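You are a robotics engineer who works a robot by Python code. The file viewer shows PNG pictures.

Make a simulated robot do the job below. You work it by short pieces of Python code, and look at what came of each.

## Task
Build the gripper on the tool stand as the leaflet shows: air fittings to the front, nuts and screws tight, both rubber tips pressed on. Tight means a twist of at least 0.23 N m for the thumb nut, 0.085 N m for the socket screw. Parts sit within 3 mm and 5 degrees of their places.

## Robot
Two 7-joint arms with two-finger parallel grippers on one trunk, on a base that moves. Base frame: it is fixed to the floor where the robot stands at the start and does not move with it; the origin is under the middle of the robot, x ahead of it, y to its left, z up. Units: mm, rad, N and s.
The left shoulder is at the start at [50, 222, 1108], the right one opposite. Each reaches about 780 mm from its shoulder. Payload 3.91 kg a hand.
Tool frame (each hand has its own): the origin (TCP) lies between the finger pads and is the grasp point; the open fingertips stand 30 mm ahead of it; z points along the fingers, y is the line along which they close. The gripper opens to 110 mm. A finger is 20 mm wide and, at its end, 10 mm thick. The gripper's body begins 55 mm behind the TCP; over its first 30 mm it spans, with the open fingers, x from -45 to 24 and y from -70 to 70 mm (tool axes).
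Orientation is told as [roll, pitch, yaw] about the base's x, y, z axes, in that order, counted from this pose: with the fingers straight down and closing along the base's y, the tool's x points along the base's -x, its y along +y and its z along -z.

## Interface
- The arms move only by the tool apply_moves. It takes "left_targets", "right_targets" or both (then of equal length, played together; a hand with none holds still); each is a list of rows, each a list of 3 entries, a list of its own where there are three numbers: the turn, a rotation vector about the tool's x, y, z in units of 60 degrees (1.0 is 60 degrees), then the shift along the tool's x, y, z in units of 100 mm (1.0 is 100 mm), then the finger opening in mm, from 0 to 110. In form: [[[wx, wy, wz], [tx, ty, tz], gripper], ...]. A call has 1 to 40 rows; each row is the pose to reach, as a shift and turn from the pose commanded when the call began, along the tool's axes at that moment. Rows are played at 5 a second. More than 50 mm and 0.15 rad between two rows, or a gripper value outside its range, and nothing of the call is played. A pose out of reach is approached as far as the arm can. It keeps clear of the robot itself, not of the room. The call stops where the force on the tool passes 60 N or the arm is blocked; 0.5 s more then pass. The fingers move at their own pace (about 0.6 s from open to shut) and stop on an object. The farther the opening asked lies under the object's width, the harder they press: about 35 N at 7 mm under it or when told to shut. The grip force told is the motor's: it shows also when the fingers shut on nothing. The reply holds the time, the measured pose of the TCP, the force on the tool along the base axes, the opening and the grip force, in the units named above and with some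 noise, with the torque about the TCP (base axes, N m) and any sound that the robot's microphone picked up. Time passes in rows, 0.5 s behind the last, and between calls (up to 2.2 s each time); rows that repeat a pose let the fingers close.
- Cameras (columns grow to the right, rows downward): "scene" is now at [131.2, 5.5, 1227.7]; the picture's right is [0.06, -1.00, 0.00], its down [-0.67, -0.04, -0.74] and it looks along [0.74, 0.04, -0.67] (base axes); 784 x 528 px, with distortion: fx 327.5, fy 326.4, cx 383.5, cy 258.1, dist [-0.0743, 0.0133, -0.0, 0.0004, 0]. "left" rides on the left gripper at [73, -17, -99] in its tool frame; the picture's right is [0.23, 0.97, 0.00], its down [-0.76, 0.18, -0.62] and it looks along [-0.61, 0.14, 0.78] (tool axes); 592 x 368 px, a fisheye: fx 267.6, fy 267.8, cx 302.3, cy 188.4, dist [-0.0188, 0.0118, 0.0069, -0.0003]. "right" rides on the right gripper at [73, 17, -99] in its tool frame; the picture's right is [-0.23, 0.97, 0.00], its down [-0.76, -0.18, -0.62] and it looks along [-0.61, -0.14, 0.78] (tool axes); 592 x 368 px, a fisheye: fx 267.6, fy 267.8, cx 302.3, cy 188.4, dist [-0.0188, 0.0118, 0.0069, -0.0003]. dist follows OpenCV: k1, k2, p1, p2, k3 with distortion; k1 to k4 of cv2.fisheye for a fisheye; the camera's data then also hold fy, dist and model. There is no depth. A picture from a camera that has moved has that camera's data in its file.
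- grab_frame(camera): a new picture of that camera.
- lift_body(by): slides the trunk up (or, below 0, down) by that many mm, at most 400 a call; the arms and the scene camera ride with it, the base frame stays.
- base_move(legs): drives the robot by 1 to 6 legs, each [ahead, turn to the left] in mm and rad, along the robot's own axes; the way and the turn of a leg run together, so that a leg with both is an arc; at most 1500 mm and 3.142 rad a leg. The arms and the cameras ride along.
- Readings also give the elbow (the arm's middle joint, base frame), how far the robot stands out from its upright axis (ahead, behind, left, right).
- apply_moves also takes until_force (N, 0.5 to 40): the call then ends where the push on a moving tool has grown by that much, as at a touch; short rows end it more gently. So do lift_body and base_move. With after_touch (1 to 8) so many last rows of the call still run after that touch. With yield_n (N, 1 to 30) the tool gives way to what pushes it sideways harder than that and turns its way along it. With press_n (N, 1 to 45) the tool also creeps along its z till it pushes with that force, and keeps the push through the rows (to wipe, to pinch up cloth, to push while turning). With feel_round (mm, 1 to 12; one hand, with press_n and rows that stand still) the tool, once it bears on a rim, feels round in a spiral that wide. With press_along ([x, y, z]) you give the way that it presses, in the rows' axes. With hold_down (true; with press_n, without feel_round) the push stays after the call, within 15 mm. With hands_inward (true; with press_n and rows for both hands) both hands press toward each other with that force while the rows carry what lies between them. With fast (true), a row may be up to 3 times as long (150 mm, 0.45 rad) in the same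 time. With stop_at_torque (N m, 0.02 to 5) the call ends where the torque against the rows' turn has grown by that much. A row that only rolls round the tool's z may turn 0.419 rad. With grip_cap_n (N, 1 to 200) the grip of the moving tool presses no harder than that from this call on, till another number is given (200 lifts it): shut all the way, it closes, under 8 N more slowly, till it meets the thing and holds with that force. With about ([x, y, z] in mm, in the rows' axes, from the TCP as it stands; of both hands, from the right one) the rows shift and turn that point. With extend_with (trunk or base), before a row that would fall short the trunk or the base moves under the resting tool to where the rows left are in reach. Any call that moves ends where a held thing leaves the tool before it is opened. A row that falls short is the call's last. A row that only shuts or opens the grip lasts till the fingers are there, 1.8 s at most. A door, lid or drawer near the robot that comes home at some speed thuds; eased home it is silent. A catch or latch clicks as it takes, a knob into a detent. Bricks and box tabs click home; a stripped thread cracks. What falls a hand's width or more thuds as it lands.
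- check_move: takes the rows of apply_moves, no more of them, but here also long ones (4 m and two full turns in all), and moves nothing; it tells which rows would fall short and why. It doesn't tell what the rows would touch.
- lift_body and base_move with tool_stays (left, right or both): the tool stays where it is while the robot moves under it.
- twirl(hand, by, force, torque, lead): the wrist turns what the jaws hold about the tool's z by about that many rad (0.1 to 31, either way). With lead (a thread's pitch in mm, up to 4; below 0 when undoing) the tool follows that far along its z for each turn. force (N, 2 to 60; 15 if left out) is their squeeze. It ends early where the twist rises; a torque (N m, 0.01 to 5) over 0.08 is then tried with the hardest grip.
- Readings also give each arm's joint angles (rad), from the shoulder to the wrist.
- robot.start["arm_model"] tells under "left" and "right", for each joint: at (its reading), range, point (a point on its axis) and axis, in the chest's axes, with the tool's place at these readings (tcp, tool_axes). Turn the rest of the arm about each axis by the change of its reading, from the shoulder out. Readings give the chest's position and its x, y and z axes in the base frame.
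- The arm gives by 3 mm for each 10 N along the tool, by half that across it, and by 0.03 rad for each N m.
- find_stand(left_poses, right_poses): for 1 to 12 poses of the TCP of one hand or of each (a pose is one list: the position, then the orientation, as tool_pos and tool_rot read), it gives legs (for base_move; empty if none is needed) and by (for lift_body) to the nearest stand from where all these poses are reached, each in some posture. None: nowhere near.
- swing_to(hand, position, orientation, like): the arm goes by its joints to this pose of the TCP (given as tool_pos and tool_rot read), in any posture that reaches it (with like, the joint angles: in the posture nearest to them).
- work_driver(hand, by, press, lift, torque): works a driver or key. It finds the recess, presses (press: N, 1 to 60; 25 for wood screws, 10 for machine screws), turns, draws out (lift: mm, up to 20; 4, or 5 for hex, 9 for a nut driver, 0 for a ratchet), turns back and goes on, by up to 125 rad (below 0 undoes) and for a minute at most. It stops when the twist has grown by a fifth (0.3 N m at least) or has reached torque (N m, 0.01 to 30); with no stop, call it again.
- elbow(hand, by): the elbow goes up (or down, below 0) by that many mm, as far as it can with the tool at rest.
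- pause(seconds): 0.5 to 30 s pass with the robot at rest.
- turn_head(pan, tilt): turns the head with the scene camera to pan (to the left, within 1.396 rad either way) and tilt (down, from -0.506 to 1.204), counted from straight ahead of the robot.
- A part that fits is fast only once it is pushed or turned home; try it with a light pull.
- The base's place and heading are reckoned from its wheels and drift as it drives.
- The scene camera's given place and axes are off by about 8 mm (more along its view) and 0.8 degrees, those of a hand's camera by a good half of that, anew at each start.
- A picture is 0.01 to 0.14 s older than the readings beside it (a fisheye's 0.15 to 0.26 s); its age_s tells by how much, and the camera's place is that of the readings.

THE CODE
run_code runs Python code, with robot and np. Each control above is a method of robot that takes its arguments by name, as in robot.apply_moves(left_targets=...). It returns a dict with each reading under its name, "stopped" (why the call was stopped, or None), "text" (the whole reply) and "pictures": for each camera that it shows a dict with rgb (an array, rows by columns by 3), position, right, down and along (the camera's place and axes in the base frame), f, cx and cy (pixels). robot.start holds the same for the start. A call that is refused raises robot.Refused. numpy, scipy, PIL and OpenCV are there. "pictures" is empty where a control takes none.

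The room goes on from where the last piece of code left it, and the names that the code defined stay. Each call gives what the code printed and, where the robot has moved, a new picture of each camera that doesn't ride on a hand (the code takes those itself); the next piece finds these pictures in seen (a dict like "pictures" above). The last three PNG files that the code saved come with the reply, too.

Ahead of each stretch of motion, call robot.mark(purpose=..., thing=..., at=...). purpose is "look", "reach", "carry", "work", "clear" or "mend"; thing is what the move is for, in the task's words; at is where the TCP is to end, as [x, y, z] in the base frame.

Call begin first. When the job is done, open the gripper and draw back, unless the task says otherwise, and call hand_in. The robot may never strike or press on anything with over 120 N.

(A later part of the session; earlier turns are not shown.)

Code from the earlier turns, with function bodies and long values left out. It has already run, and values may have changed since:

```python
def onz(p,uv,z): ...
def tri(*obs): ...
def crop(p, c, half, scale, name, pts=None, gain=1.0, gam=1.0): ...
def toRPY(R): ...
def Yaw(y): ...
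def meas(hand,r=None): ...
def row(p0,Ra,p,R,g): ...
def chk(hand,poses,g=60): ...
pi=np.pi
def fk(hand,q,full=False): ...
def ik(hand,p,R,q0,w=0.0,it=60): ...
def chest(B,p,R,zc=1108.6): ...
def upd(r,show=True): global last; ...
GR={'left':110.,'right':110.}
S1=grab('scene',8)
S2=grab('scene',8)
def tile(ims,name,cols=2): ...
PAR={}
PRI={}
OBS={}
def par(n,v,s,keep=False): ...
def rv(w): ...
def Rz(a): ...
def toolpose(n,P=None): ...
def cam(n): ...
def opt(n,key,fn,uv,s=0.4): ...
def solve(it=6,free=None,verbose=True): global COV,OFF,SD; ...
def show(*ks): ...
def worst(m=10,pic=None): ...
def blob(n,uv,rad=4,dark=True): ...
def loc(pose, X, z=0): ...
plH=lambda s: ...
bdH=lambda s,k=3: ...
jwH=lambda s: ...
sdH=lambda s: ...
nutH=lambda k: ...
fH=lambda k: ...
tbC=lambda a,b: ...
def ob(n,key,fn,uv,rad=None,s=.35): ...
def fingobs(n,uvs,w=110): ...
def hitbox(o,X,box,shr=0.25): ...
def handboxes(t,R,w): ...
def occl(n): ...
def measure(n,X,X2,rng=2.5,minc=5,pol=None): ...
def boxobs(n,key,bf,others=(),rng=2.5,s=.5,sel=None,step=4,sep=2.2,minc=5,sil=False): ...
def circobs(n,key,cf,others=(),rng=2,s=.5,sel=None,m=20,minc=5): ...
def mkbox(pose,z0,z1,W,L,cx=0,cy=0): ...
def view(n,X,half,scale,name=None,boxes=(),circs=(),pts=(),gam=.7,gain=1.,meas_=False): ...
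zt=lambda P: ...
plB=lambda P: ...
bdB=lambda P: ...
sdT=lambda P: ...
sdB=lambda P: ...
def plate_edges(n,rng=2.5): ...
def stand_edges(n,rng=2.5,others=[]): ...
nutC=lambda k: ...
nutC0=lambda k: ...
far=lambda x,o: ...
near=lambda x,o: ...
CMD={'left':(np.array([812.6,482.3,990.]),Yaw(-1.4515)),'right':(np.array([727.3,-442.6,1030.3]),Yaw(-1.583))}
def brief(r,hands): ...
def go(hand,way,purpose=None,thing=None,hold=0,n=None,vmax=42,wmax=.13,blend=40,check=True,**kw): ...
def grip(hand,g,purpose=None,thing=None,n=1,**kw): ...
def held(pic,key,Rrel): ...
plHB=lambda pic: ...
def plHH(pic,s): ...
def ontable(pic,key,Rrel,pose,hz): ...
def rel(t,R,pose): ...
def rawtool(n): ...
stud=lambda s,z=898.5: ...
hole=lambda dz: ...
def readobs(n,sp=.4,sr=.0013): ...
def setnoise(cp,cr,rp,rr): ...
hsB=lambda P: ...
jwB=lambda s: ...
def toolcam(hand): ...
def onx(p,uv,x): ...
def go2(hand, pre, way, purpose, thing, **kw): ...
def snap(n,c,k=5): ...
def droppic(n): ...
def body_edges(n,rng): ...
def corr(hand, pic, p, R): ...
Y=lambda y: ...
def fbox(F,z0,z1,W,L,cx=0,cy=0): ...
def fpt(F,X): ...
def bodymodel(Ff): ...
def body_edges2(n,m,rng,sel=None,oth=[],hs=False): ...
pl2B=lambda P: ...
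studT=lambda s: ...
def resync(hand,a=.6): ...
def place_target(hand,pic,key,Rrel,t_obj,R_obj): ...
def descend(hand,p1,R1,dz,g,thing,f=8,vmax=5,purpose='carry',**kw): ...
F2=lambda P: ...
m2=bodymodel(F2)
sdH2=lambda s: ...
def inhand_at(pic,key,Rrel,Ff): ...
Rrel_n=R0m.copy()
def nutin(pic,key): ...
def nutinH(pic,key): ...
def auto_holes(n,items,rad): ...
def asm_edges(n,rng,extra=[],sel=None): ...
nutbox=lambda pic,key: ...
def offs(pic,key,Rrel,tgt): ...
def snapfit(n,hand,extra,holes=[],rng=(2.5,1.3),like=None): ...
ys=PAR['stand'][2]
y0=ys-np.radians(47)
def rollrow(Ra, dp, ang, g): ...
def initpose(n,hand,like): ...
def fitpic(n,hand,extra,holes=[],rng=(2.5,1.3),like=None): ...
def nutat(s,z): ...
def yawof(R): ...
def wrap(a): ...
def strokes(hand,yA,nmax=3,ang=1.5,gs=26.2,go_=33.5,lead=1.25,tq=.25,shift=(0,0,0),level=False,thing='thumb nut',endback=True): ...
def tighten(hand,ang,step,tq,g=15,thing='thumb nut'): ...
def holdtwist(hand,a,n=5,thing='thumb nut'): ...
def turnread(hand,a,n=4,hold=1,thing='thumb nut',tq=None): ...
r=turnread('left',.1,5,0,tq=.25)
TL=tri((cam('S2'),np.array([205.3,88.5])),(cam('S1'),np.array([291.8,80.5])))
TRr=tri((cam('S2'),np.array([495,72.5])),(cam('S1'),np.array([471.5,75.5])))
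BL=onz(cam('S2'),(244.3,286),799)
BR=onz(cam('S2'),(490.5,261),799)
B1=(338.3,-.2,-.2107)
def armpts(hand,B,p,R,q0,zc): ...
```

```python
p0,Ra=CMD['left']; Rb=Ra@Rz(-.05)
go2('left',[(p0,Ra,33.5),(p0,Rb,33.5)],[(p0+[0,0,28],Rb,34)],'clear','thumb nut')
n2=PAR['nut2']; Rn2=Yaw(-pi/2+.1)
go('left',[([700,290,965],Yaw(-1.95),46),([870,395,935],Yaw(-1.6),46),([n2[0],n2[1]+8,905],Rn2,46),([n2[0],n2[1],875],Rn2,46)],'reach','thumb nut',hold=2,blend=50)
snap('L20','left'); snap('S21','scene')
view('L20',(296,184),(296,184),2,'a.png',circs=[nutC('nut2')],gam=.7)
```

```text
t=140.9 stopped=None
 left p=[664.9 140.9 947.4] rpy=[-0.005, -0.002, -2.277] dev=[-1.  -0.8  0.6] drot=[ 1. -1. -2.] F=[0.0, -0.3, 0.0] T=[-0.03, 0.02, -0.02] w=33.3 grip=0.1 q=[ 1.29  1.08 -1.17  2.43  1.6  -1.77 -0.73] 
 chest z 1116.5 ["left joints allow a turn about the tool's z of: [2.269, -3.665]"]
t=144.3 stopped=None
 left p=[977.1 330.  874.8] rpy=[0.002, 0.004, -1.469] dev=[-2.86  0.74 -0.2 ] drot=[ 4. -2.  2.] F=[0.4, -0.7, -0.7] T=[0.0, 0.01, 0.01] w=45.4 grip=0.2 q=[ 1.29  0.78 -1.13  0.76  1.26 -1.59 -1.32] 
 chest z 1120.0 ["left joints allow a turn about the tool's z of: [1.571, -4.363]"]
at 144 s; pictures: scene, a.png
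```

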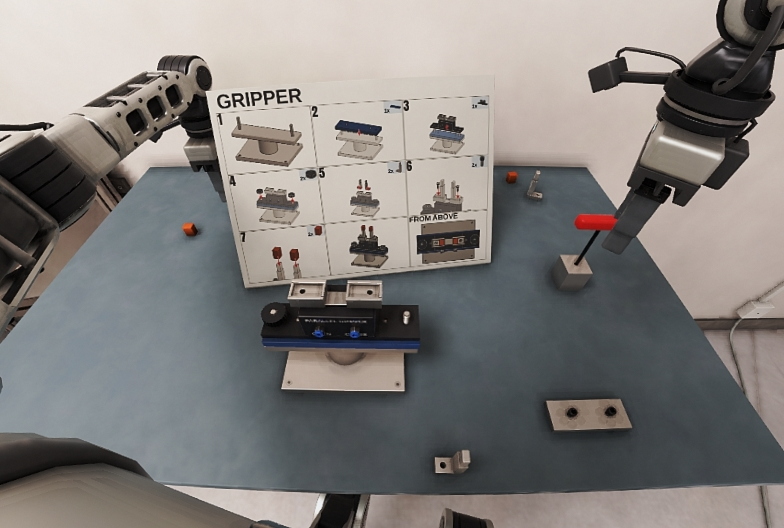

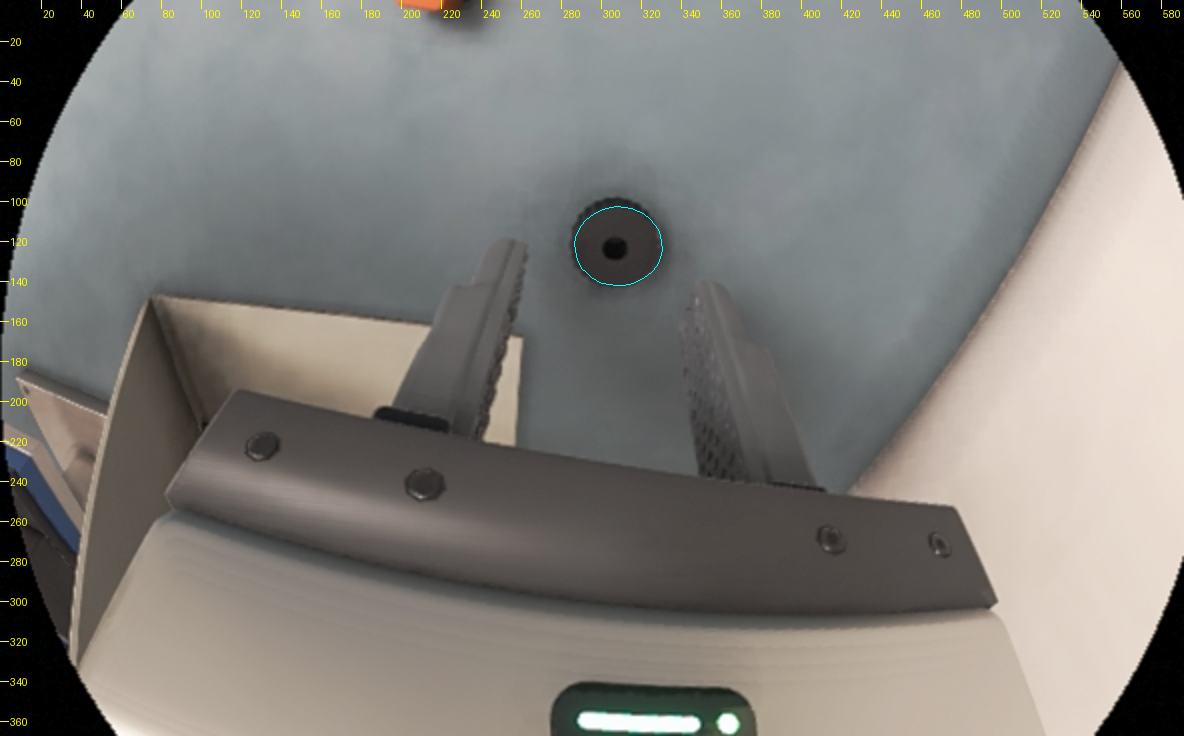

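```python
readobs('L20',1.0,.0015)
ob('L20','n2',nutH('nut2'),(306.5,123),9)
solve(2,free=lambda k:k in('nut2','n_L20'))
circobs('L20','n2t',nutC('nut2'),sel=far,rng=2,m=30); solve(3,free=lambda k:k in('nut2','n_L20')); show('nut2'); print(toolpose('L20')[0])
p,R=corr('left','L20',[*PAR['nut2'],833.0],Rn2); print(p-CMD['left'][0])
go('left',[(p+[0,0,22],R,42),(p,R,38)],'reach','thumb nut',vmax=22,blend=10)
grip('left',15,n=2)
snap('L21','left')
par('nth2',[0,0,20.3,0,0,0],np.array([1.5,.2,.7,.003,.01,1e-4]))
view('L21',nutinH('L21','nth2')(PAR),(60,45),8,'a.png',circs=[nutin('L21','nth2')],pts=[nutinH('L21','nth2')(PAR)],gam=.5)
```

```text
rms 0.436402325356219 n 12 step 0.07574215077103415
rms 0.3691659159654745 n 25 step 0.0004145487651806919
nut2 [979.953 329.092] +- [0.48  0.496]
[976.53 329.94 874.75]
[  3.42  -0.85 -41.75]
t=145.5 stopped=None
 left p=[981.3 329.4 833.5] rpy=[0.0, 0.002, -1.469] dev=[-2.08  0.99  0.25] drot=[ 6. -1.  4.] F=[0.1, -0.3, -0.2] T=[0.0, -0.01, 0.01] w=38.0 grip=0.0 q=[ 1.24  0.71 -1.13  0.63  1.25 -1.5  -1.38] 
 chest z 1120.0 ["left joints allow a turn about the tool's z of: [1.571, -4.363]"]
t=146.3 stopped=None
 left p=[981.3 329.2 833.7] rpy=[0.0, 0.002, -1.47] dev=[-2.08  0.79  0.45] drot=[ 6. -1.  3.] F=[-0.5, -0.4, 0.2] T=[0.02, -0.01, -0.03] w=28.0 grip=35.3 q=[ 1.24  0.71 -1.13  0.63  1.25 -1.5  -1.38] 
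 chest z 1120.0 ["left joints allow a turn about the tool's z of: [1.571, -4.363]"]
at 146 s; pictures: scene, a.png
```

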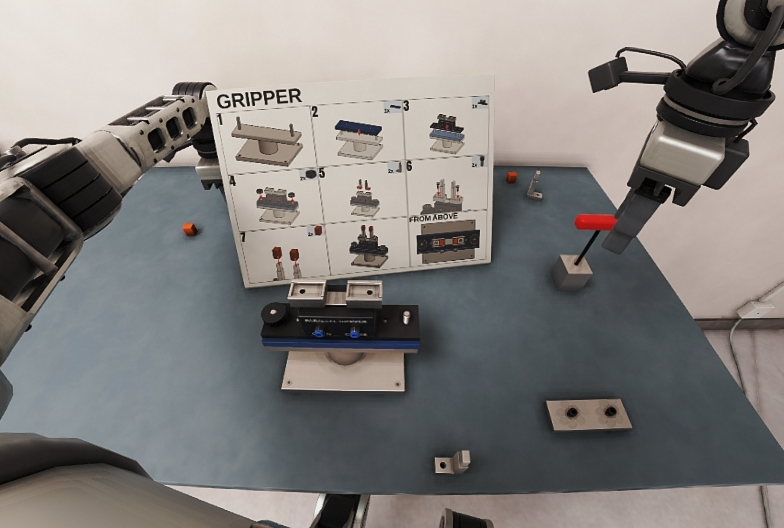

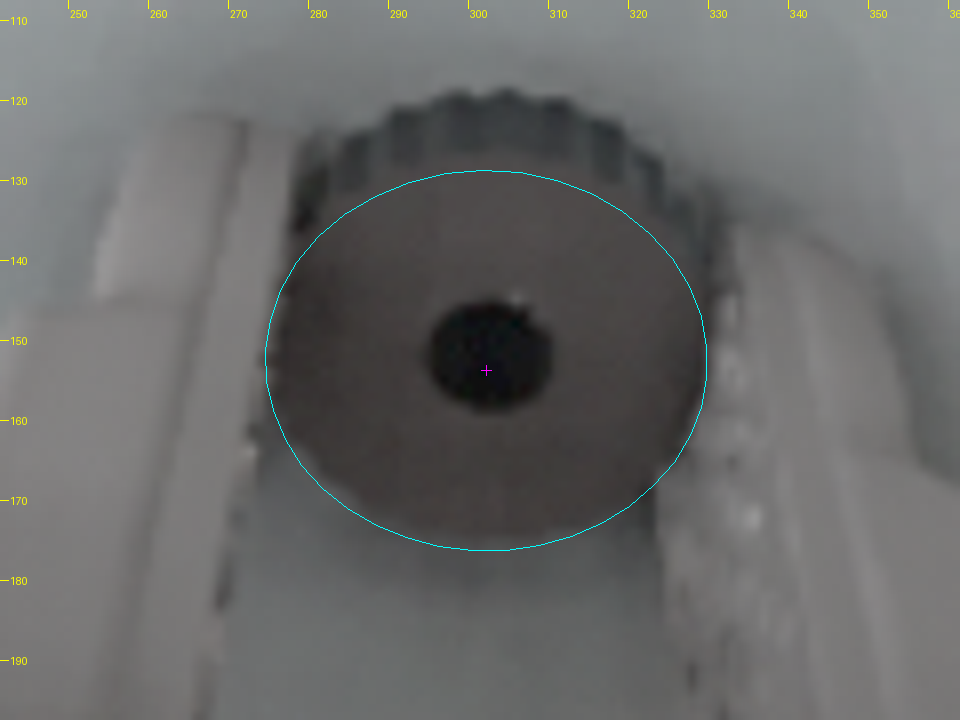

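```python
ob('L21','nh',nutinH('L21','nth2'),(302.8,152),10,s=.4); solve(2,free=lambda k:k=='nth2',verbose=False); show('nth2')
p0,Ra=CMD['left']; sR=studT(-1)(PAR)+[3.,-.6,0]; Rn=Yaw(ys-np.radians(65))
go('left',[(p0+[0,4,50],Ra,15),([865,395,940],Ra,15),([690,290,1002],Yaw(-1.35),15),([sR[0]-3,sR[1]+30,1002],Rn,15),([sR[0],sR[1],980],Rn,15),([sR[0],sR[1],940],Rn,15)],'carry','thumb nut',hold=2,blend=45)
snap('L22','left'); readobs('L22',1.2,.0015); initpose('L22','left','L13')
view('L22',(296,144),(200,144),3,'a.png',[m2['fl'],m2['jw1'],m2['jw-1'],sdB],circs=[nutin('L22','nth2')],pts=[studT(-1)(PAR)],gam=.7)
```

```text
nth2 [ 0.907 -0.005 20.421  0.     0.     0.   ] +- [0.432 0.15  0.649 0.003 0.01  0.   ]
t=150.8 stopped=None
 left p=[675.  -21.4 942.1] rpy=[0.003, 0.003, -1.099] dev=[ 1.54 -3.22  2.1 ] drot=[ 4. -1.  6.] F=[0.0, -0.6, -1.1] T=[0.01, -0.01, 0.04] w=28.0 grip=35.3 q=[ 1.55  0.46 -1.5   2.08  1.58 -1.64  0.72] 
 chest z 1116.6 ["left joints allow a turn about the tool's z of: [3.665, -2.269]"]
at 151 s; pictures: scene, a.png
```

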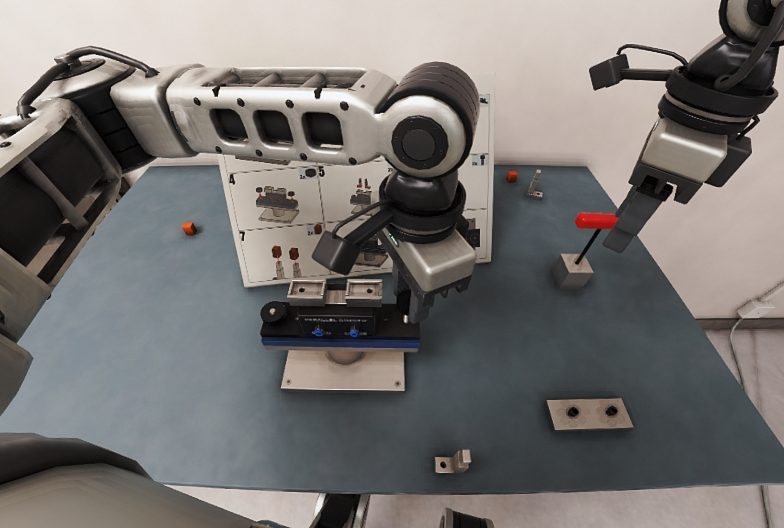

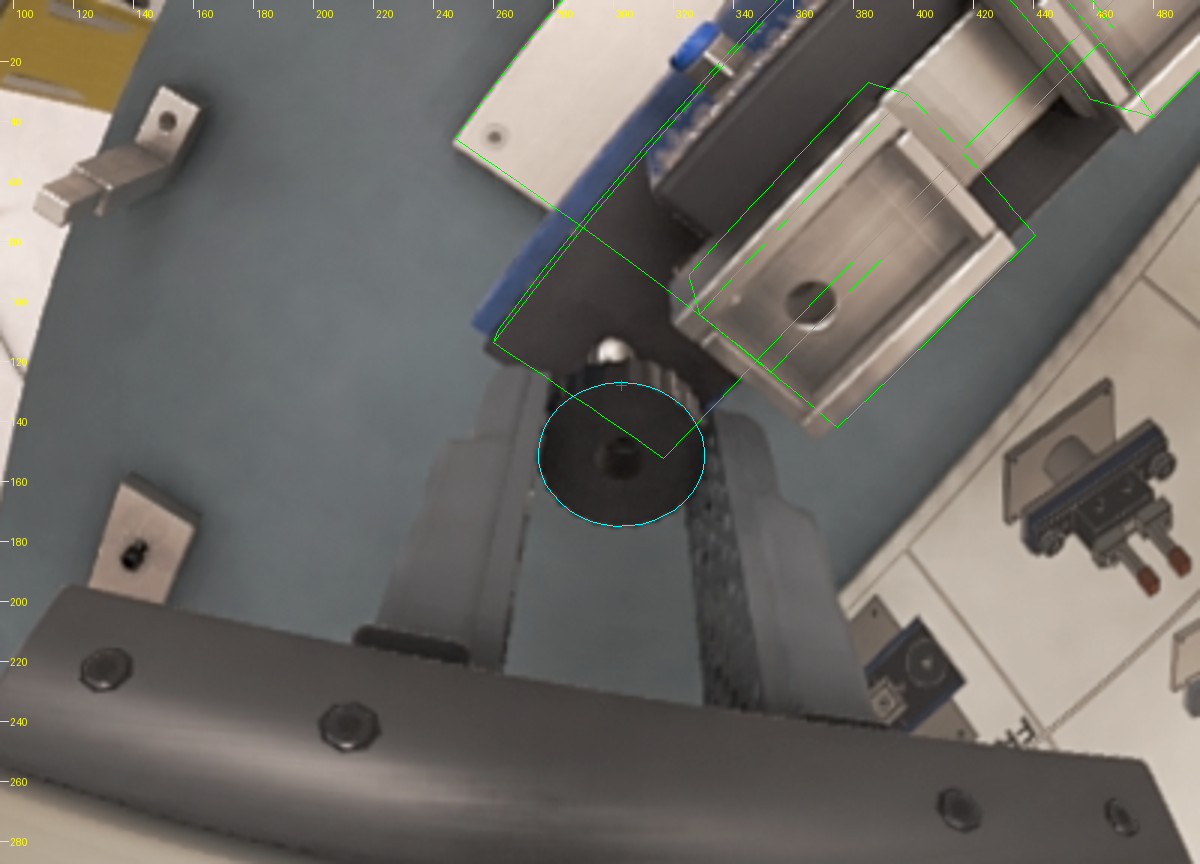

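```python
par('body3',PAR['body2'],np.array([2,2,.02])); par('jofs',[0,0],2.)
F3=lambda P:(np.array([P['body3'][0],P['body3'][1],P['z2'][0]]),Rz(P['body3'][2]))
m2old=m2; m2=bodymodel(F3)
for s,i in((1,0),(-1,1)):
    m2['jw%d'%s]=lambda P,s=s,i=i:fbox(F3(P),P['jw_d'][3],P['jw_d'][2],P['jw_d'][1],P['jw_d'][0],0,s*P['jw_d'][4]+P['jofs'][i])
    m2['jh%d'%s]=lambda P,s=s,i=i:fpt(F3(P),[0,s*P['bd_d'][3]+P['jofs'][i],P['bd_d'][4]])
for n in('L12','L13','L15','L16'):   # keep only their poses as they are
    for k in [k for k in OBS if k[0]==n]: del OBS[k]
    PRI['n_'+n]=(PAR['n_'+n].copy(),np.full(6,1e-4))
for n in('S21',):
    auto_holes(n,[('sL',sdH(1)),('sR',sdH(-1)),('f1',fH('f1'))],3.5)
    solve(2,free=lambda k:k=='n_'+n,verbose=False)
    auto_holes(n,[('jh1',m2['jh1']),('jh-1',m2['jh-1'])],4.5)
ob('L22','sR',sdH(-1),(260,45),3.5); ob('L22','f1',fH('f1'),(151.3,39.7),4.5); opt('L22','jh-1',m2['jh-1'],(365.7,101.2),.6)
solve(3)
for g in(3,1.5):
    asm_edges('S21',g); asm_edges('L22',g,[nutbox('L22','nth2')]); solve(3)
worst(6); show('body2','body3','jofs','stand','jw_d','bd_d','z2'); print('stud - nut',offs('L22','nth2',Rrel_n,studT(-1)(PAR)),toolpose('L22')[0])
tile([view('L22',(370,90),(125,90),5,None,[m2['fl'],m2['jw1'],m2['jw-1'],sdB],circs=[nutin('L22','nth2')],pts=[studT(-1)(PAR)],gam=.7,meas_=True),view('S21',[660,62,905],(90,45),7,None,[m2['fl'],m2['jw1'],m2['jw-1']],pts=[studT(1)(PAR),studT(-1)(PAR)],meas_=True)],'a.png',1)
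```

```text
sL [-0.1 -0. ]; sR [-0.1  0.1]; f1 [-0.2  0.2]; jh1 [ 1.7 -0.6]; jh-1 [ 1.9 -0. ]; rms 0.46191903316602284 n 1976 step 0.2415652638680183
rms 0.4792992490055586 n 2202 step 0.07928581082668983
rms 0.46002057137627184 n 2197 step 0.027248417977547536
[(2.6, ('L10', 'nc')), (2.0, ('S2', 'n1b')), (2.0, ('L2', 'n1b')), (1.8, ('R0', 'read')), (1.7, ('S0', 'n1b')), (1.7, ('S0', 'tb-1-1'))]
body2 [667.709  63.121   0.033] +- [0.235 0.273 0.002]
body3 [667.956  61.401   0.021] +- [0.27  0.406 0.002]
jofs [-0.152 -0.231] +- [0.343 0.342]
stand [668.1785  62.3179   0.0297] +- [0.23  0.25  0.001]
jw_d [37.513 25.085 70.582 53.657 30.885] +- [0.111 0.094 0.23  0.229 0.08 ]
bd_d [189.947  46.189   7.749  36.854  65.56 ] +- [0.273 0.149 0.276 0.108 0.261]
z2 [876.331] +- [0.527]
stud - nut [ -2.72   1.62 -21.1 ] [673.68 -20.2  940.84]
at 151 s; pictures: a.png
```

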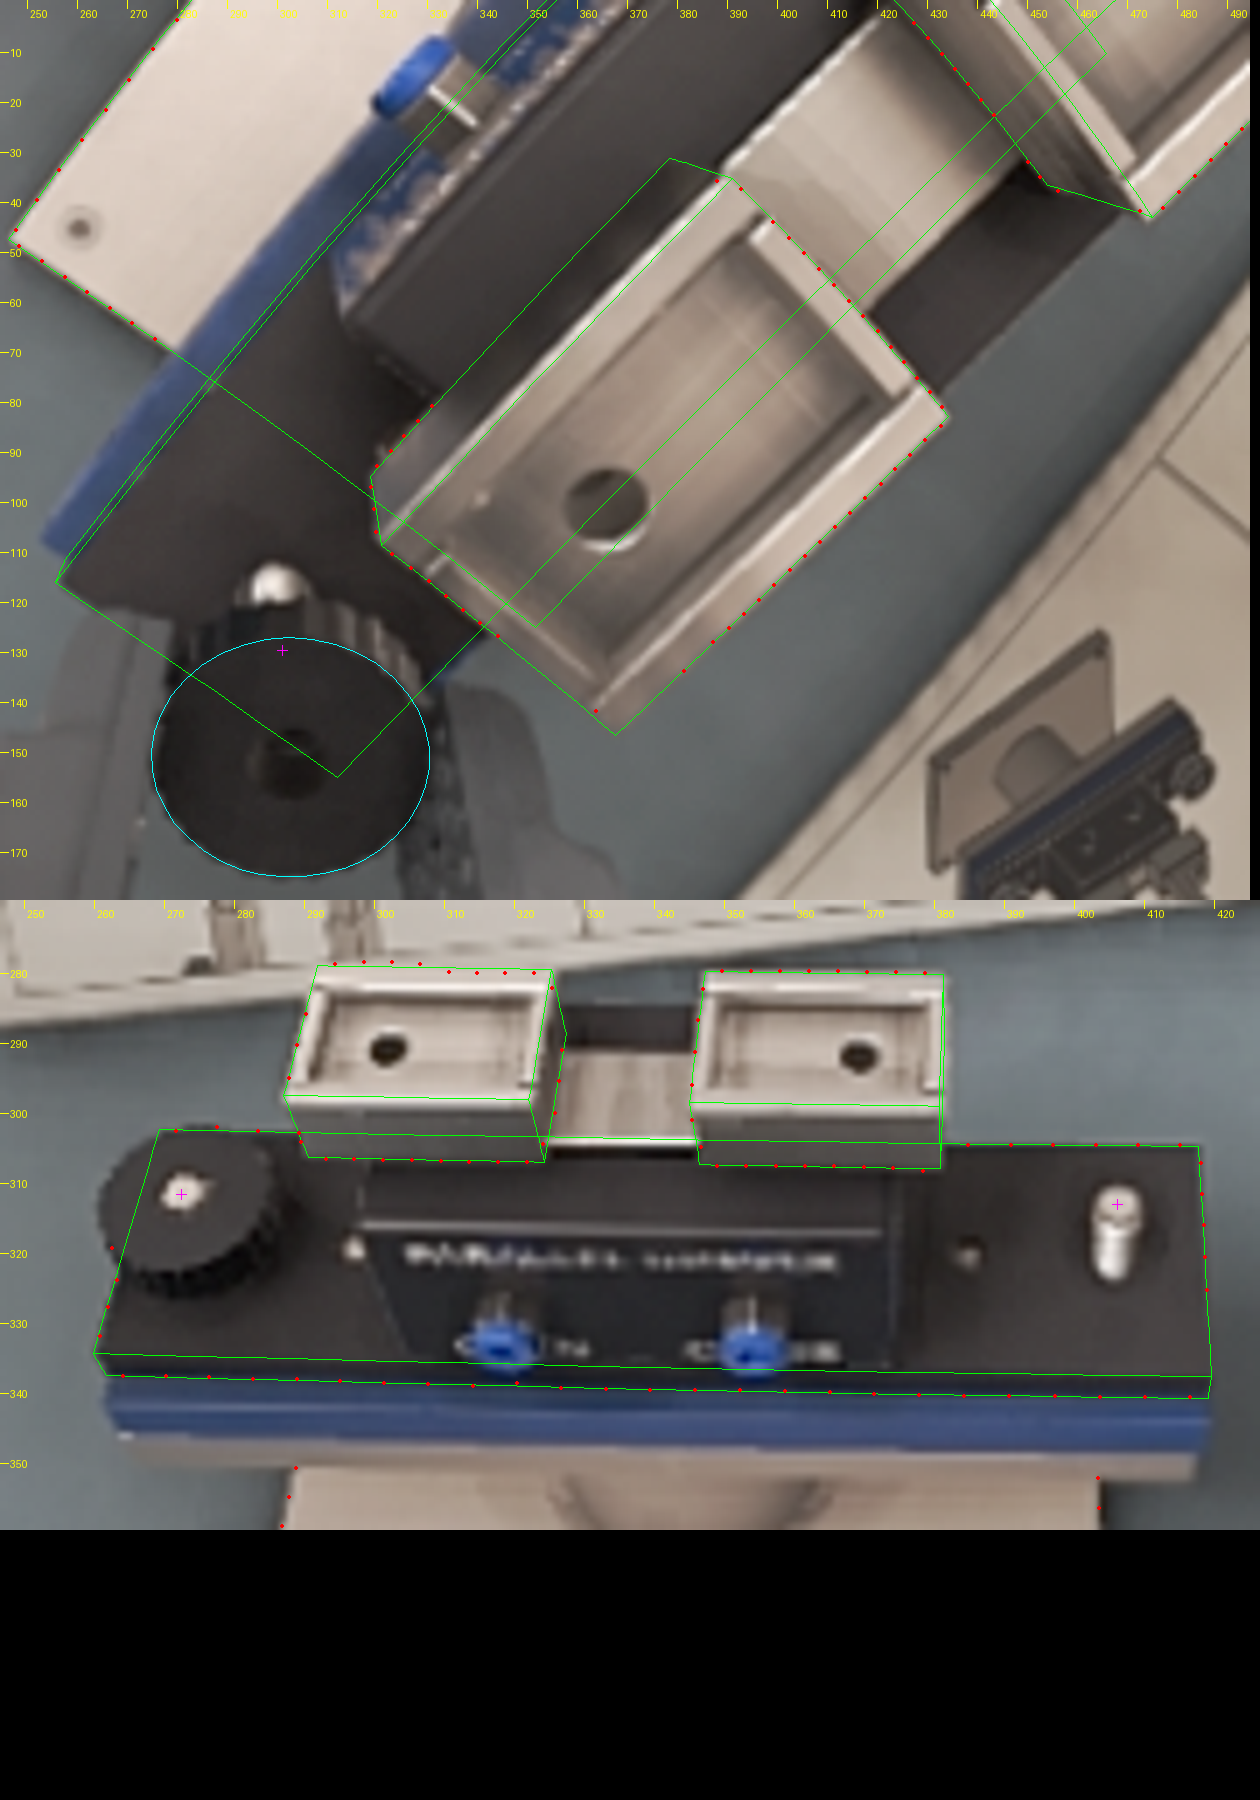

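```python
d=offs('L22','nth2',Rrel_n,studT(-1)(PAR)); p0,Ra=CMD['left']; Ra=rv(np.array([-.003,0,0]))@Ra
go('left',[(p0+[d[0]*.85,d[1]*.85,-5],Ra,15)],'carry','thumb nut',n=2,hold=2)
snapfit('L23','left',[nutbox('L23','nth2')],[('sR',sdH(-1))],like='L22')
d=offs('L23','nth2',Rrel_n,studT(-1)(PAR)); print('stud - nut',d,toolpose('L23')[0],toRPY(toolpose('L23')[1])*1000)
if np.hypot(d[0],d[1])<1.5:
    p0,Ra=CMD['left']; r=descend('left',p0+[d[0]*.8,d[1]*.8,-.5],Ra,16,15,'thumb nut',f=6,vmax=2.5)
    snap('L24','left'); view('L24',(303,148),(60,45),8,'a.png',gam=.45)
```

```text
t=151.7 stopped=None
 left p=[672.1 -17.6 934.5] rpy=[0.001, -0.003, -1.101] dev=[ 0.95 -0.8  -0.5 ] drot=[ 1. -2.  4.] F=[-0.2, 0.2, 0.8] T=[0.02, -0.02, 0.06] w=28.0 grip=34.9 q=[ 1.53  0.48 -1.5   2.1   1.57 -1.63  0.73] 
 chest z 1116.6 ["left joints allow a turn about the tool's z of: [3.665, -2.269]"]
sR [ 1.5 -1.7]; [(1.3, ('L23', 'read')), (0.9, ('L23', 'sR')), (0.9, ('L23', 'jw1')), (0.8, ('L23', 'jw-1'))]
stud - nut [  0.46  -1.28 -15.24] [670.47 -17.07 935.  ] [   -1.2     -6.75 -1101.46]
t=153.7 stopped=stopped in row 8 (left hand): the force on the tool changed by as much as was asked; the commanded pose now lies on the row's line, as far along as the tool got
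 left p=[673. -19. 925.] rpy=[0.001, -0.003, -1.101] dev=[ 1.48 -1.18  6.5 ] drot=[ 1. -2.  4.] F=[-0.5, 1.5, 0.0] T=[0.01, -0.01, -0.01] w=27.1 grip=34.9 q=[ 1.52  0.48 -1.52  2.1   1.54 -1.62  0.73] 
 chest z 1116.5 ["left joints allow a turn about the tool's z of: [3.665, -2.269]", "stopped in row 8 (left hand): the force on the tool changed by as much as was asked; the commanded pose now lies on the row's line, as far along as the tool got"]
at 154 s; pictures: scene, a.png
```

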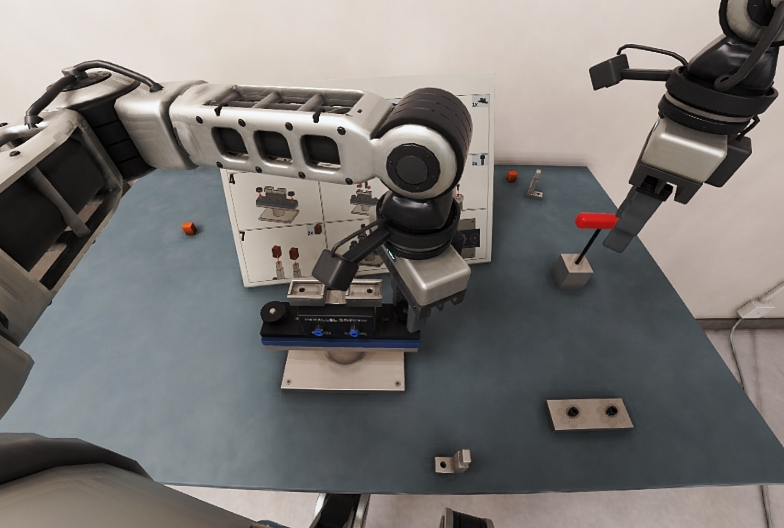

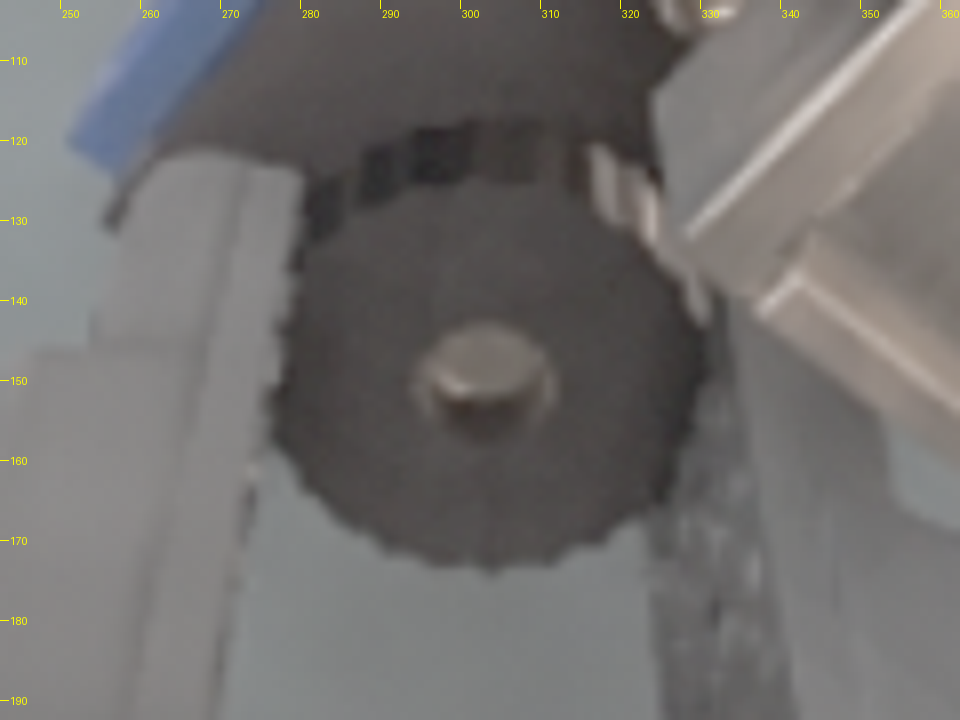

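```python
ims=[]
for i in range(3):
    r=strokes('left',y0,nmax=4,shift=(-.7,1.3,-.8) if i==0 else (0,0,0))
    snap('Lt','left',3); ims.append(view('Lt',(303,148),(45,40),6,None,gam=.45))
    if r['stopped']: break
tile(ims,'a.png',3)
```

```text
t=163.2 stopped=None
 left p=[670.8 -15.8 924.3] rpy=[0.002, -0.002, -0.781] dev=[-0.02  0.72  0.93] drot=[ 3. -3. 10.] F=[0.3, -0.4, 0.8] T=[0.03, -0.02, 0.0] w=33.5 grip=0.0 q=[ 1.49  0.48 -1.52  2.1   1.52 -1.62  1.05] 
 chest z 1120.7 ["left joints allow a turn about the tool's z of: [4.014, -1.92]"]
 rows 35
t=172.3 stopped=None
 left p=[670.6 -16.2 922.6] rpy=[0.0, 0.002, -0.782] dev=[-0.22  0.32  0.13] drot=[4. 1. 9.] F=[-0.3, -0.2, -0.8] T=[-0.03, 0.03, 0.0] w=33.3 grip=0.1 q=[ 1.48  0.48 -1.51  2.1   1.51 -1.63  1.04] 
 chest z 1121.0 ["left joints allow a turn about the tool's z of: [4.014, -1.92]"]
 rows 35
t=181.4 stopped=None
 left p=[671.5 -16.3 922.6] rpy=[0.002, -0.002, -0.787] dev=[0.68 0.23 1.02] drot=[ 3. -3.  4.] F=[-0.7, -0.3, -0.4] T=[0.0, -0.01, -0.05] w=33.1 grip=0.1 q=[ 1.49  0.48 -1.52  2.11  1.51 -1.62  1.05] 
 chest z 1120.2 ["left joints allow a turn about the tool's z of: [4.014, -1.92]"]
 rows 35
at 181 s; pictures: scene, a.png
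```

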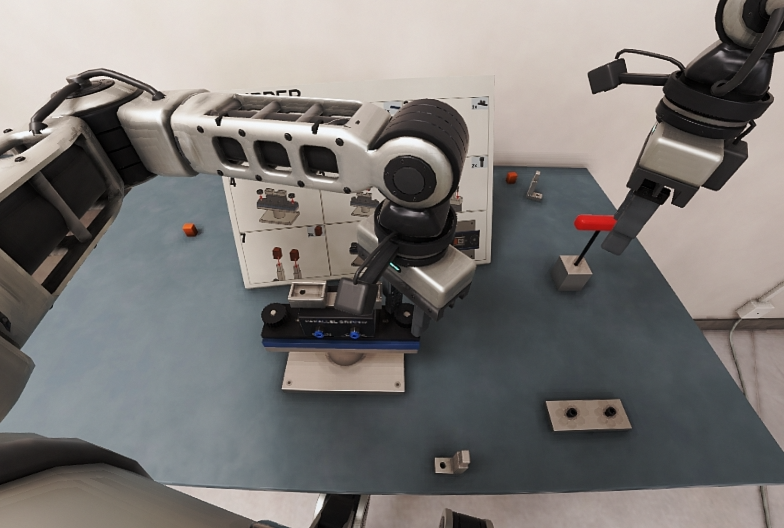

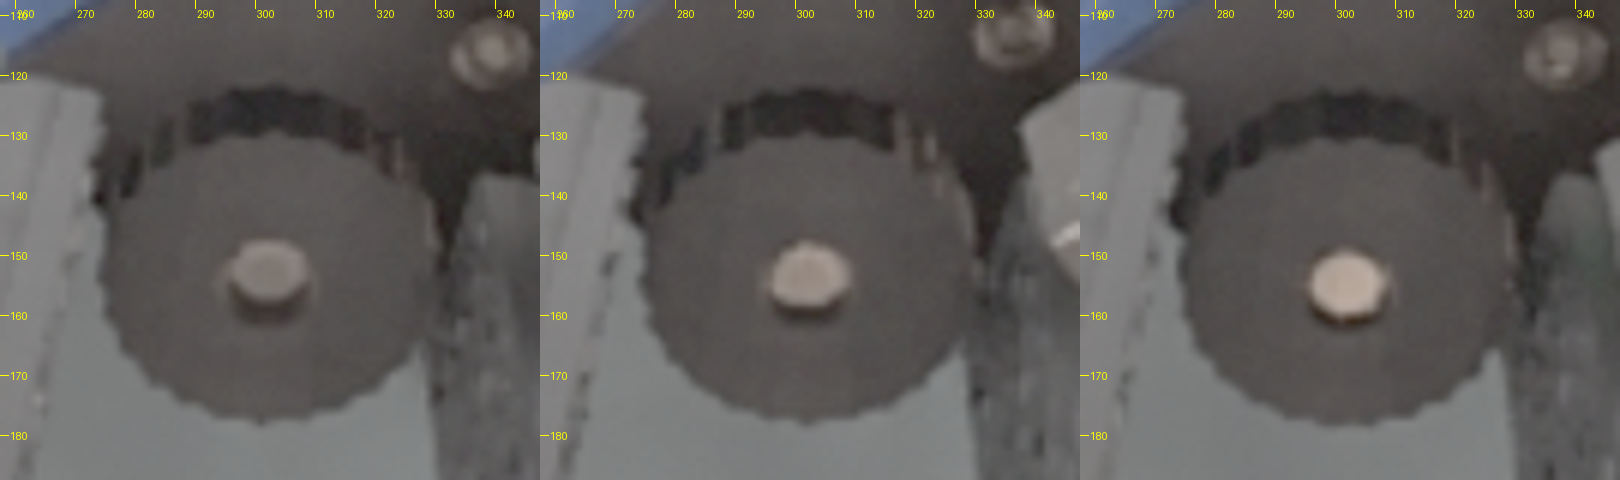

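```python
ims=[]
for i in range(5):
    r=strokes('left',y0,nmax=4,shift=(.2,-.4,0) if i==0 else (0,0,0))
    snap('Lt','left',3); ims.append(view('Lt',(303,148),(45,40),6,None,gam=.45))
    if r['stopped']: break
tile(ims,'a.png',3)
```

```text
t=190.5 stopped=None
 left p=[671.2 -16.4 921.3] rpy=[-0.001, 0.002, -0.784] dev=[0.18 0.53 0.62] drot=[4. 2. 7.] F=[0.3, -0.2, -1.0] T=[0.01, 0.0, -0.04] w=33.1 grip=0.0 q=[ 1.49  0.48 -1.52  2.1   1.52 -1.61  1.04] 
 chest z 1119.5 ["left joints allow a turn about the tool's z of: [4.014, -1.92]"]
 rows 36
t=199.7 stopped=None
 left p=[670.  -16.8 920.6] rpy=[0.0, 0.0, -0.782] dev=[-1.02  0.13  0.81] drot=[3. 0. 9.] F=[0.6, 0.0, -0.1] T=[0.03, 0.02, 0.0] w=33.1 grip=0.1 q=[ 1.49  0.48 -1.52  2.1   1.52 -1.62  1.05] 
 chest z 1117.7 ["left joints allow a turn about the tool's z of: [4.014, -1.92]"]
 rows 35
t=209.2 stopped=None
 left p=[671.3 -17.8 919.8] rpy=[0.001, -0.005, -0.784] dev=[ 0.28 -0.87  0.91] drot=[ 0. -4.  7.] F=[-0.4, 0.4, 0.7] T=[0.02, 0.0, -0.03] w=33.8 grip=0.0 q=[ 1.45  0.48 -1.51  2.1   1.48 -1.62  1.04] 
 chest z 1125.2 ["left joints allow a turn about the tool's z of: [4.014, -1.92]"]
 rows 35
stop at (1.5, np.float64(0.2984155182973038), 26.2)
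t=211.5 stopped=stopped in row 6 (left hand): the torque grew by the amount asked; the commanded pose is now the measured one
 left p=[672.  -17.6 919.3] rpy=[0.002, -0.001, -1.92] dev=[0. 0. 0.] drot=[0. 0. 0.] F=[-1.3, 1.6, 0.9] T=[-0.03, -0.03, -0.03] w=28.9 grip=13.8 q=[ 1.46  0.48 -1.52  2.1   1.48 -1.61 -0.09] 
 chest z 1129.2 ["left joints allow a turn about the tool's z of: [2.793, -3.142]", 'stopped in row 6 (left hand): the torque grew by the amount asked; the commanded pose is now the measured one']
 rows 35
at 212 s; pictures: scene, a.png
```

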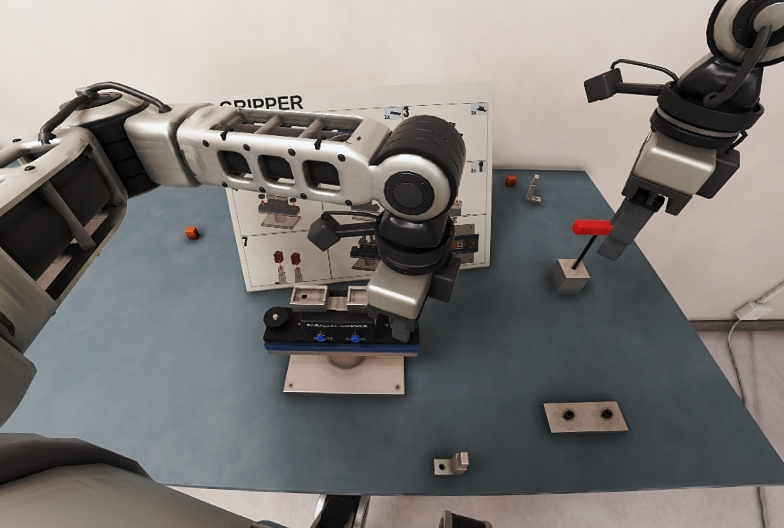

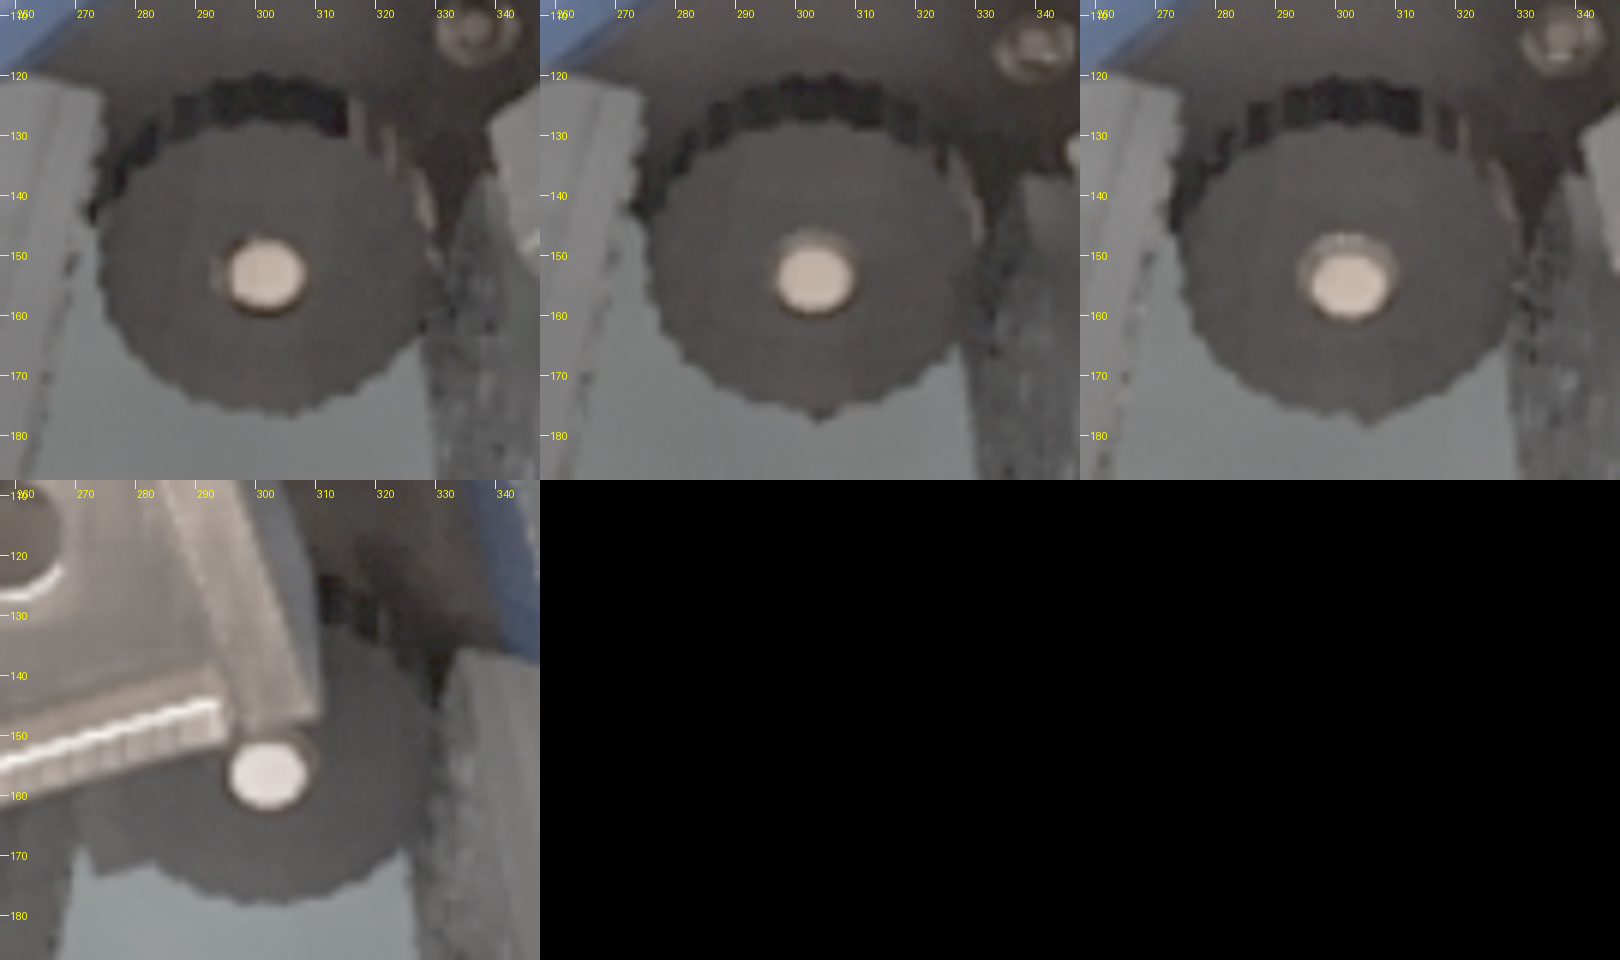

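```python
p0,R0_=CMD['left']; p=p0+[-.3,.5,0]
rows=[row(p0,R0_,p0,R0_,33.5)]+[row(p0,R0_,p,R0_@Rz(a),33.5) for a in(-.3,-.6,-.6)]+[row(p0,R0_,p,R0_@Rz(-.6),15)]
robot.mark(purpose='work',thing='thumb nut',at=p.tolist())
r=upd(robot.apply_moves(left_targets=rows),False); CMD['left']=(p,R0_@Rz(-.6)); GR['left']=15; brief(r,['left'])
r=turnread('left',.5,16,0,tq=.45)
```

```text
t=213.3 stopped=None
 left p=[670.4 -15.5 920.3] rpy=[0.007, -0.003, -1.314] dev=[-1.3  1.6  1. ] drot=[ 0. -6.  6.] F=[1.9, -0.1, 0.1] T=[0.03, -0.05, -0.01] w=29.0 grip=34.9 q=[ 1.43  0.48 -1.5   2.11  1.46 -1.64  0.52] 
 chest z 1128.9 ["left joints allow a turn about the tool's z of: [3.491, -2.443]"]
t=217.6 stopped=None
 left p=[670.3 -16.4 920.3] rpy=[0.006, -0.004, -1.815] dev=[-1.4  0.7  1. ] drot=[-4. -3.  5.] F=[3.6, -0.4, 0.7] T=[0.01, -0.01, 0.0] w=27.8 grip=34.8 q=[ 1.44  0.48 -1.51  2.11  1.46 -1.63  0.01] 
 chest z 1128.9 ["left joints allow a turn about the tool's z of: [2.967, -2.967]"]
 turned 0.5009999999999999
at 218 s; pictures: scene
```

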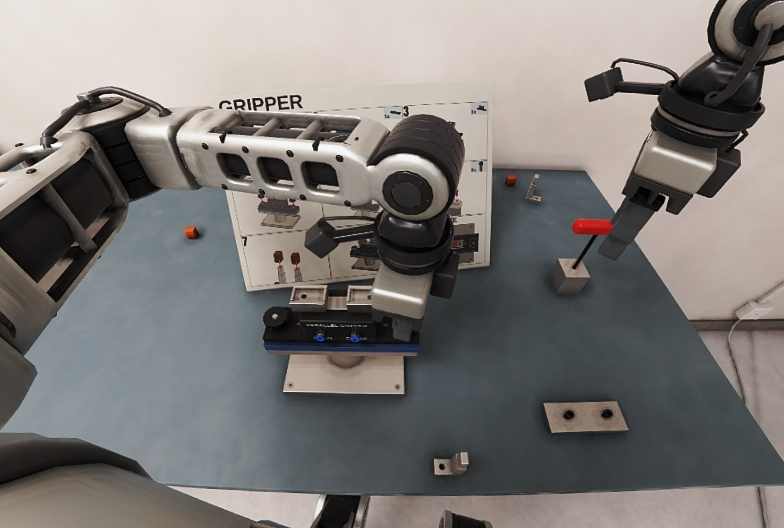

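```python
def regrip(hand,yA,g=15,shift=(0,0,0)):
    p0,R0_=CMD[hand]; a=wrap(yA-yawof(R0_)); m=int(np.ceil(a/.385)); p=p0+np.array(shift,float)
    rows=[row(p0,R0_,p0,R0_,33.5)]+[row(p0,R0_,p,R0_@Rz(-a*min(1,(k+1)/m)),33.5) for k in range(m+1)]+[row(p0,R0_,p,R0_@Rz(-a),g)]
    robot.mark(purpose='work',thing='thumb nut',at=p.tolist())
    r=upd(robot.apply_moves(**{hand+'_targets':rows}),False); CMD[hand]=(p,R0_@Rz(-a)); GR[hand]=g; brief(r,[hand])
CMD['left']=(CMD['left'][0],CMD['left'][1])
r=turnread('left',.46,10,0,tq=.3)
if not r['stopped'] and r['left_wrist_torque'][2]<.15:
    regrip('left',y0,shift=(.8,0,-.2)); r=turnread('left',1.48,25,0,tq=.3)
```

```text
t=218.7 stopped=stopped in row 4 (left hand): the torque grew by the amount asked; the commanded pose is now the measured one
 left p=[670.2 -16.8 920.3] rpy=[0.002, -0.003, -1.924] dev=[0. 0. 0.] drot=[0. 0. 0.] F=[1.7, 0.6, -0.7] T=[0.01, 0.01, -0.17] w=26.7 grip=35.0 q=[ 1.44  0.48 -1.51  2.1   1.47 -1.63 -0.1 ] 
 chest z 1128.9 ["left joints allow a turn about the tool's z of: [2.793, -3.142]", 'stopped in row 4 (left hand): the torque grew by the amount asked; the commanded pose is now the measured one']
 turned 0.10899999999999999
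at 219 s; pictures: scene
```

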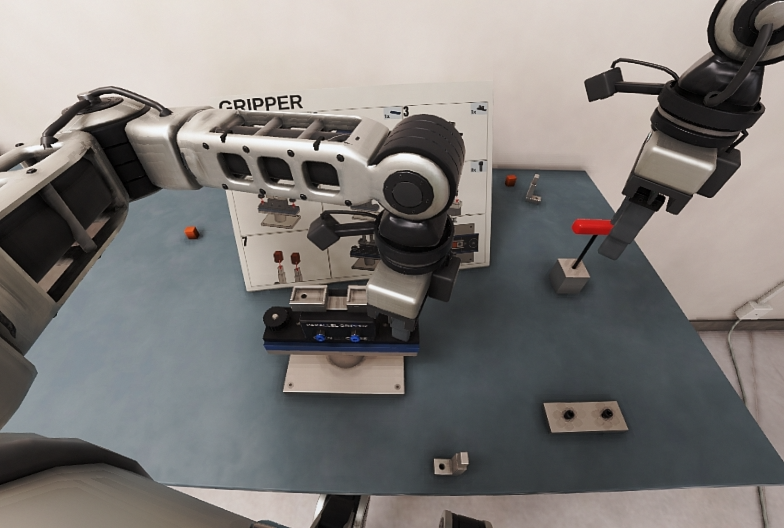

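```python
r=turnread('left',.06,3,1)
```

```text
t=219.6 stopped=None
 left p=[670.2 -16.8 920.3] rpy=[0.001, -0.005, -1.97] dev=[0. 0. 0.] drot=[-1.  2. 14.] F=[0.1, -1.0, 0.3] T=[-0.02, -0.01, 0.31] w=26.7 grip=35.4 q=[ 1.44  0.48 -1.51  2.1   1.47 -1.63 -0.14] 
 chest z 1128.9 ["left joints allow a turn about the tool's z of: [2.793, -3.142]"]
 turned 0.04600000000000026
at 220 s; pictures: scene
```

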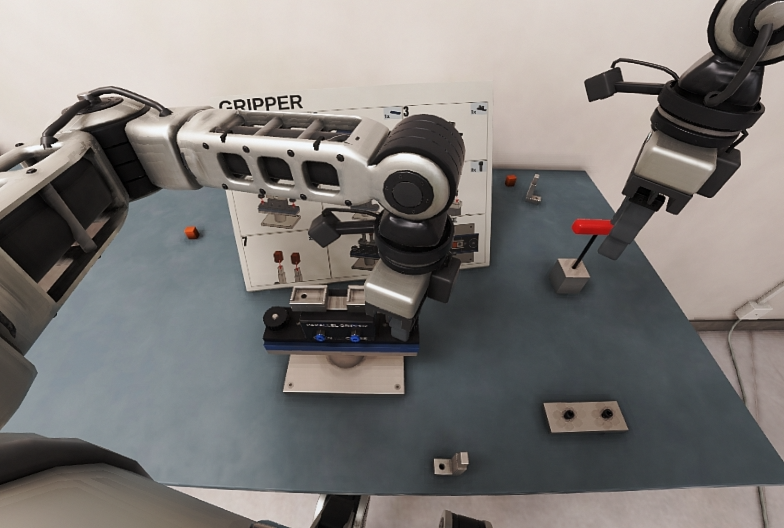

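```python
r=turnread('left',.05,3,0)
f1=PAR['f1']; print(f1)
tile([view('L22',(140,50),(35,30),10,None,gam=.8),view('S21',(452,460),(28,24),12,None,gam=.8),view('R0',(311,112),(22,22),14,None,gam=.8),view('L0',(88,89),(22,22),14,None,gam=.8)],'a.png')
for y in(-pi/2,0,-pi/4):
    print(y,chk('left',[([640,-40,970],Yaw(-1.9)),([527,-80,930],Yaw(y)),([527,-80,860],Yaw(y)),([527,-80,1030],Yaw(y)),([668,82,1030],Yaw(y)),([668,82,1000],Yaw(y))]))
print(chk('right',[([640,-200,970],Yaw(-1.9)),([527,-80,930],Yaw(-pi/2)),([527,-80,860],Yaw(-pi/2)),([527,-80,1030],Yaw(-pi/2)),([668,82,1030],Yaw(-pi/2)),([668,82,1000],Yaw(-pi/2))]))
```

```text
t=220.5 stopped=None
 left p=[670.2 -16.8 920.3] rpy=[0.004, -0.002, -2.014] dev=[0. 0. 0.] drot=[-0. -2. 20.] F=[-0.2, -0.6, 0.2] T=[-0.03, 0.0, 0.34] w=26.7 grip=35.1 q=[ 1.44  0.48 -1.51  2.1   1.47 -1.63 -0.19] 
 chest z 1128.9 ["left joints allow a turn about the tool's z of: [2.793, -3.142]"]
 turned 0.043999999999999595
[528.11 -62.95   0.03]
-1.5707963267948966 every row is in reach
0 left hand would fall short: row 4 (row 4: the arm would meet the robot's body; short by 69.0 mm and 0.0 rad; another posture of the arm reaches the last pose; with extend_with the robot looks for a place from which the rows are in reach)
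-0.7853981633974483 every row is in reach
right hand would fall short: row 5, 6 (row 5: the arm would meet the other arm; short by 143.0 mm and 0.0 rad; the last pose is in reach with the trunk moved by -200.0 mm; with extend_with the robot looks for a place from which the rows are in reach)
at 220 s; pictures: scene, a.png
```

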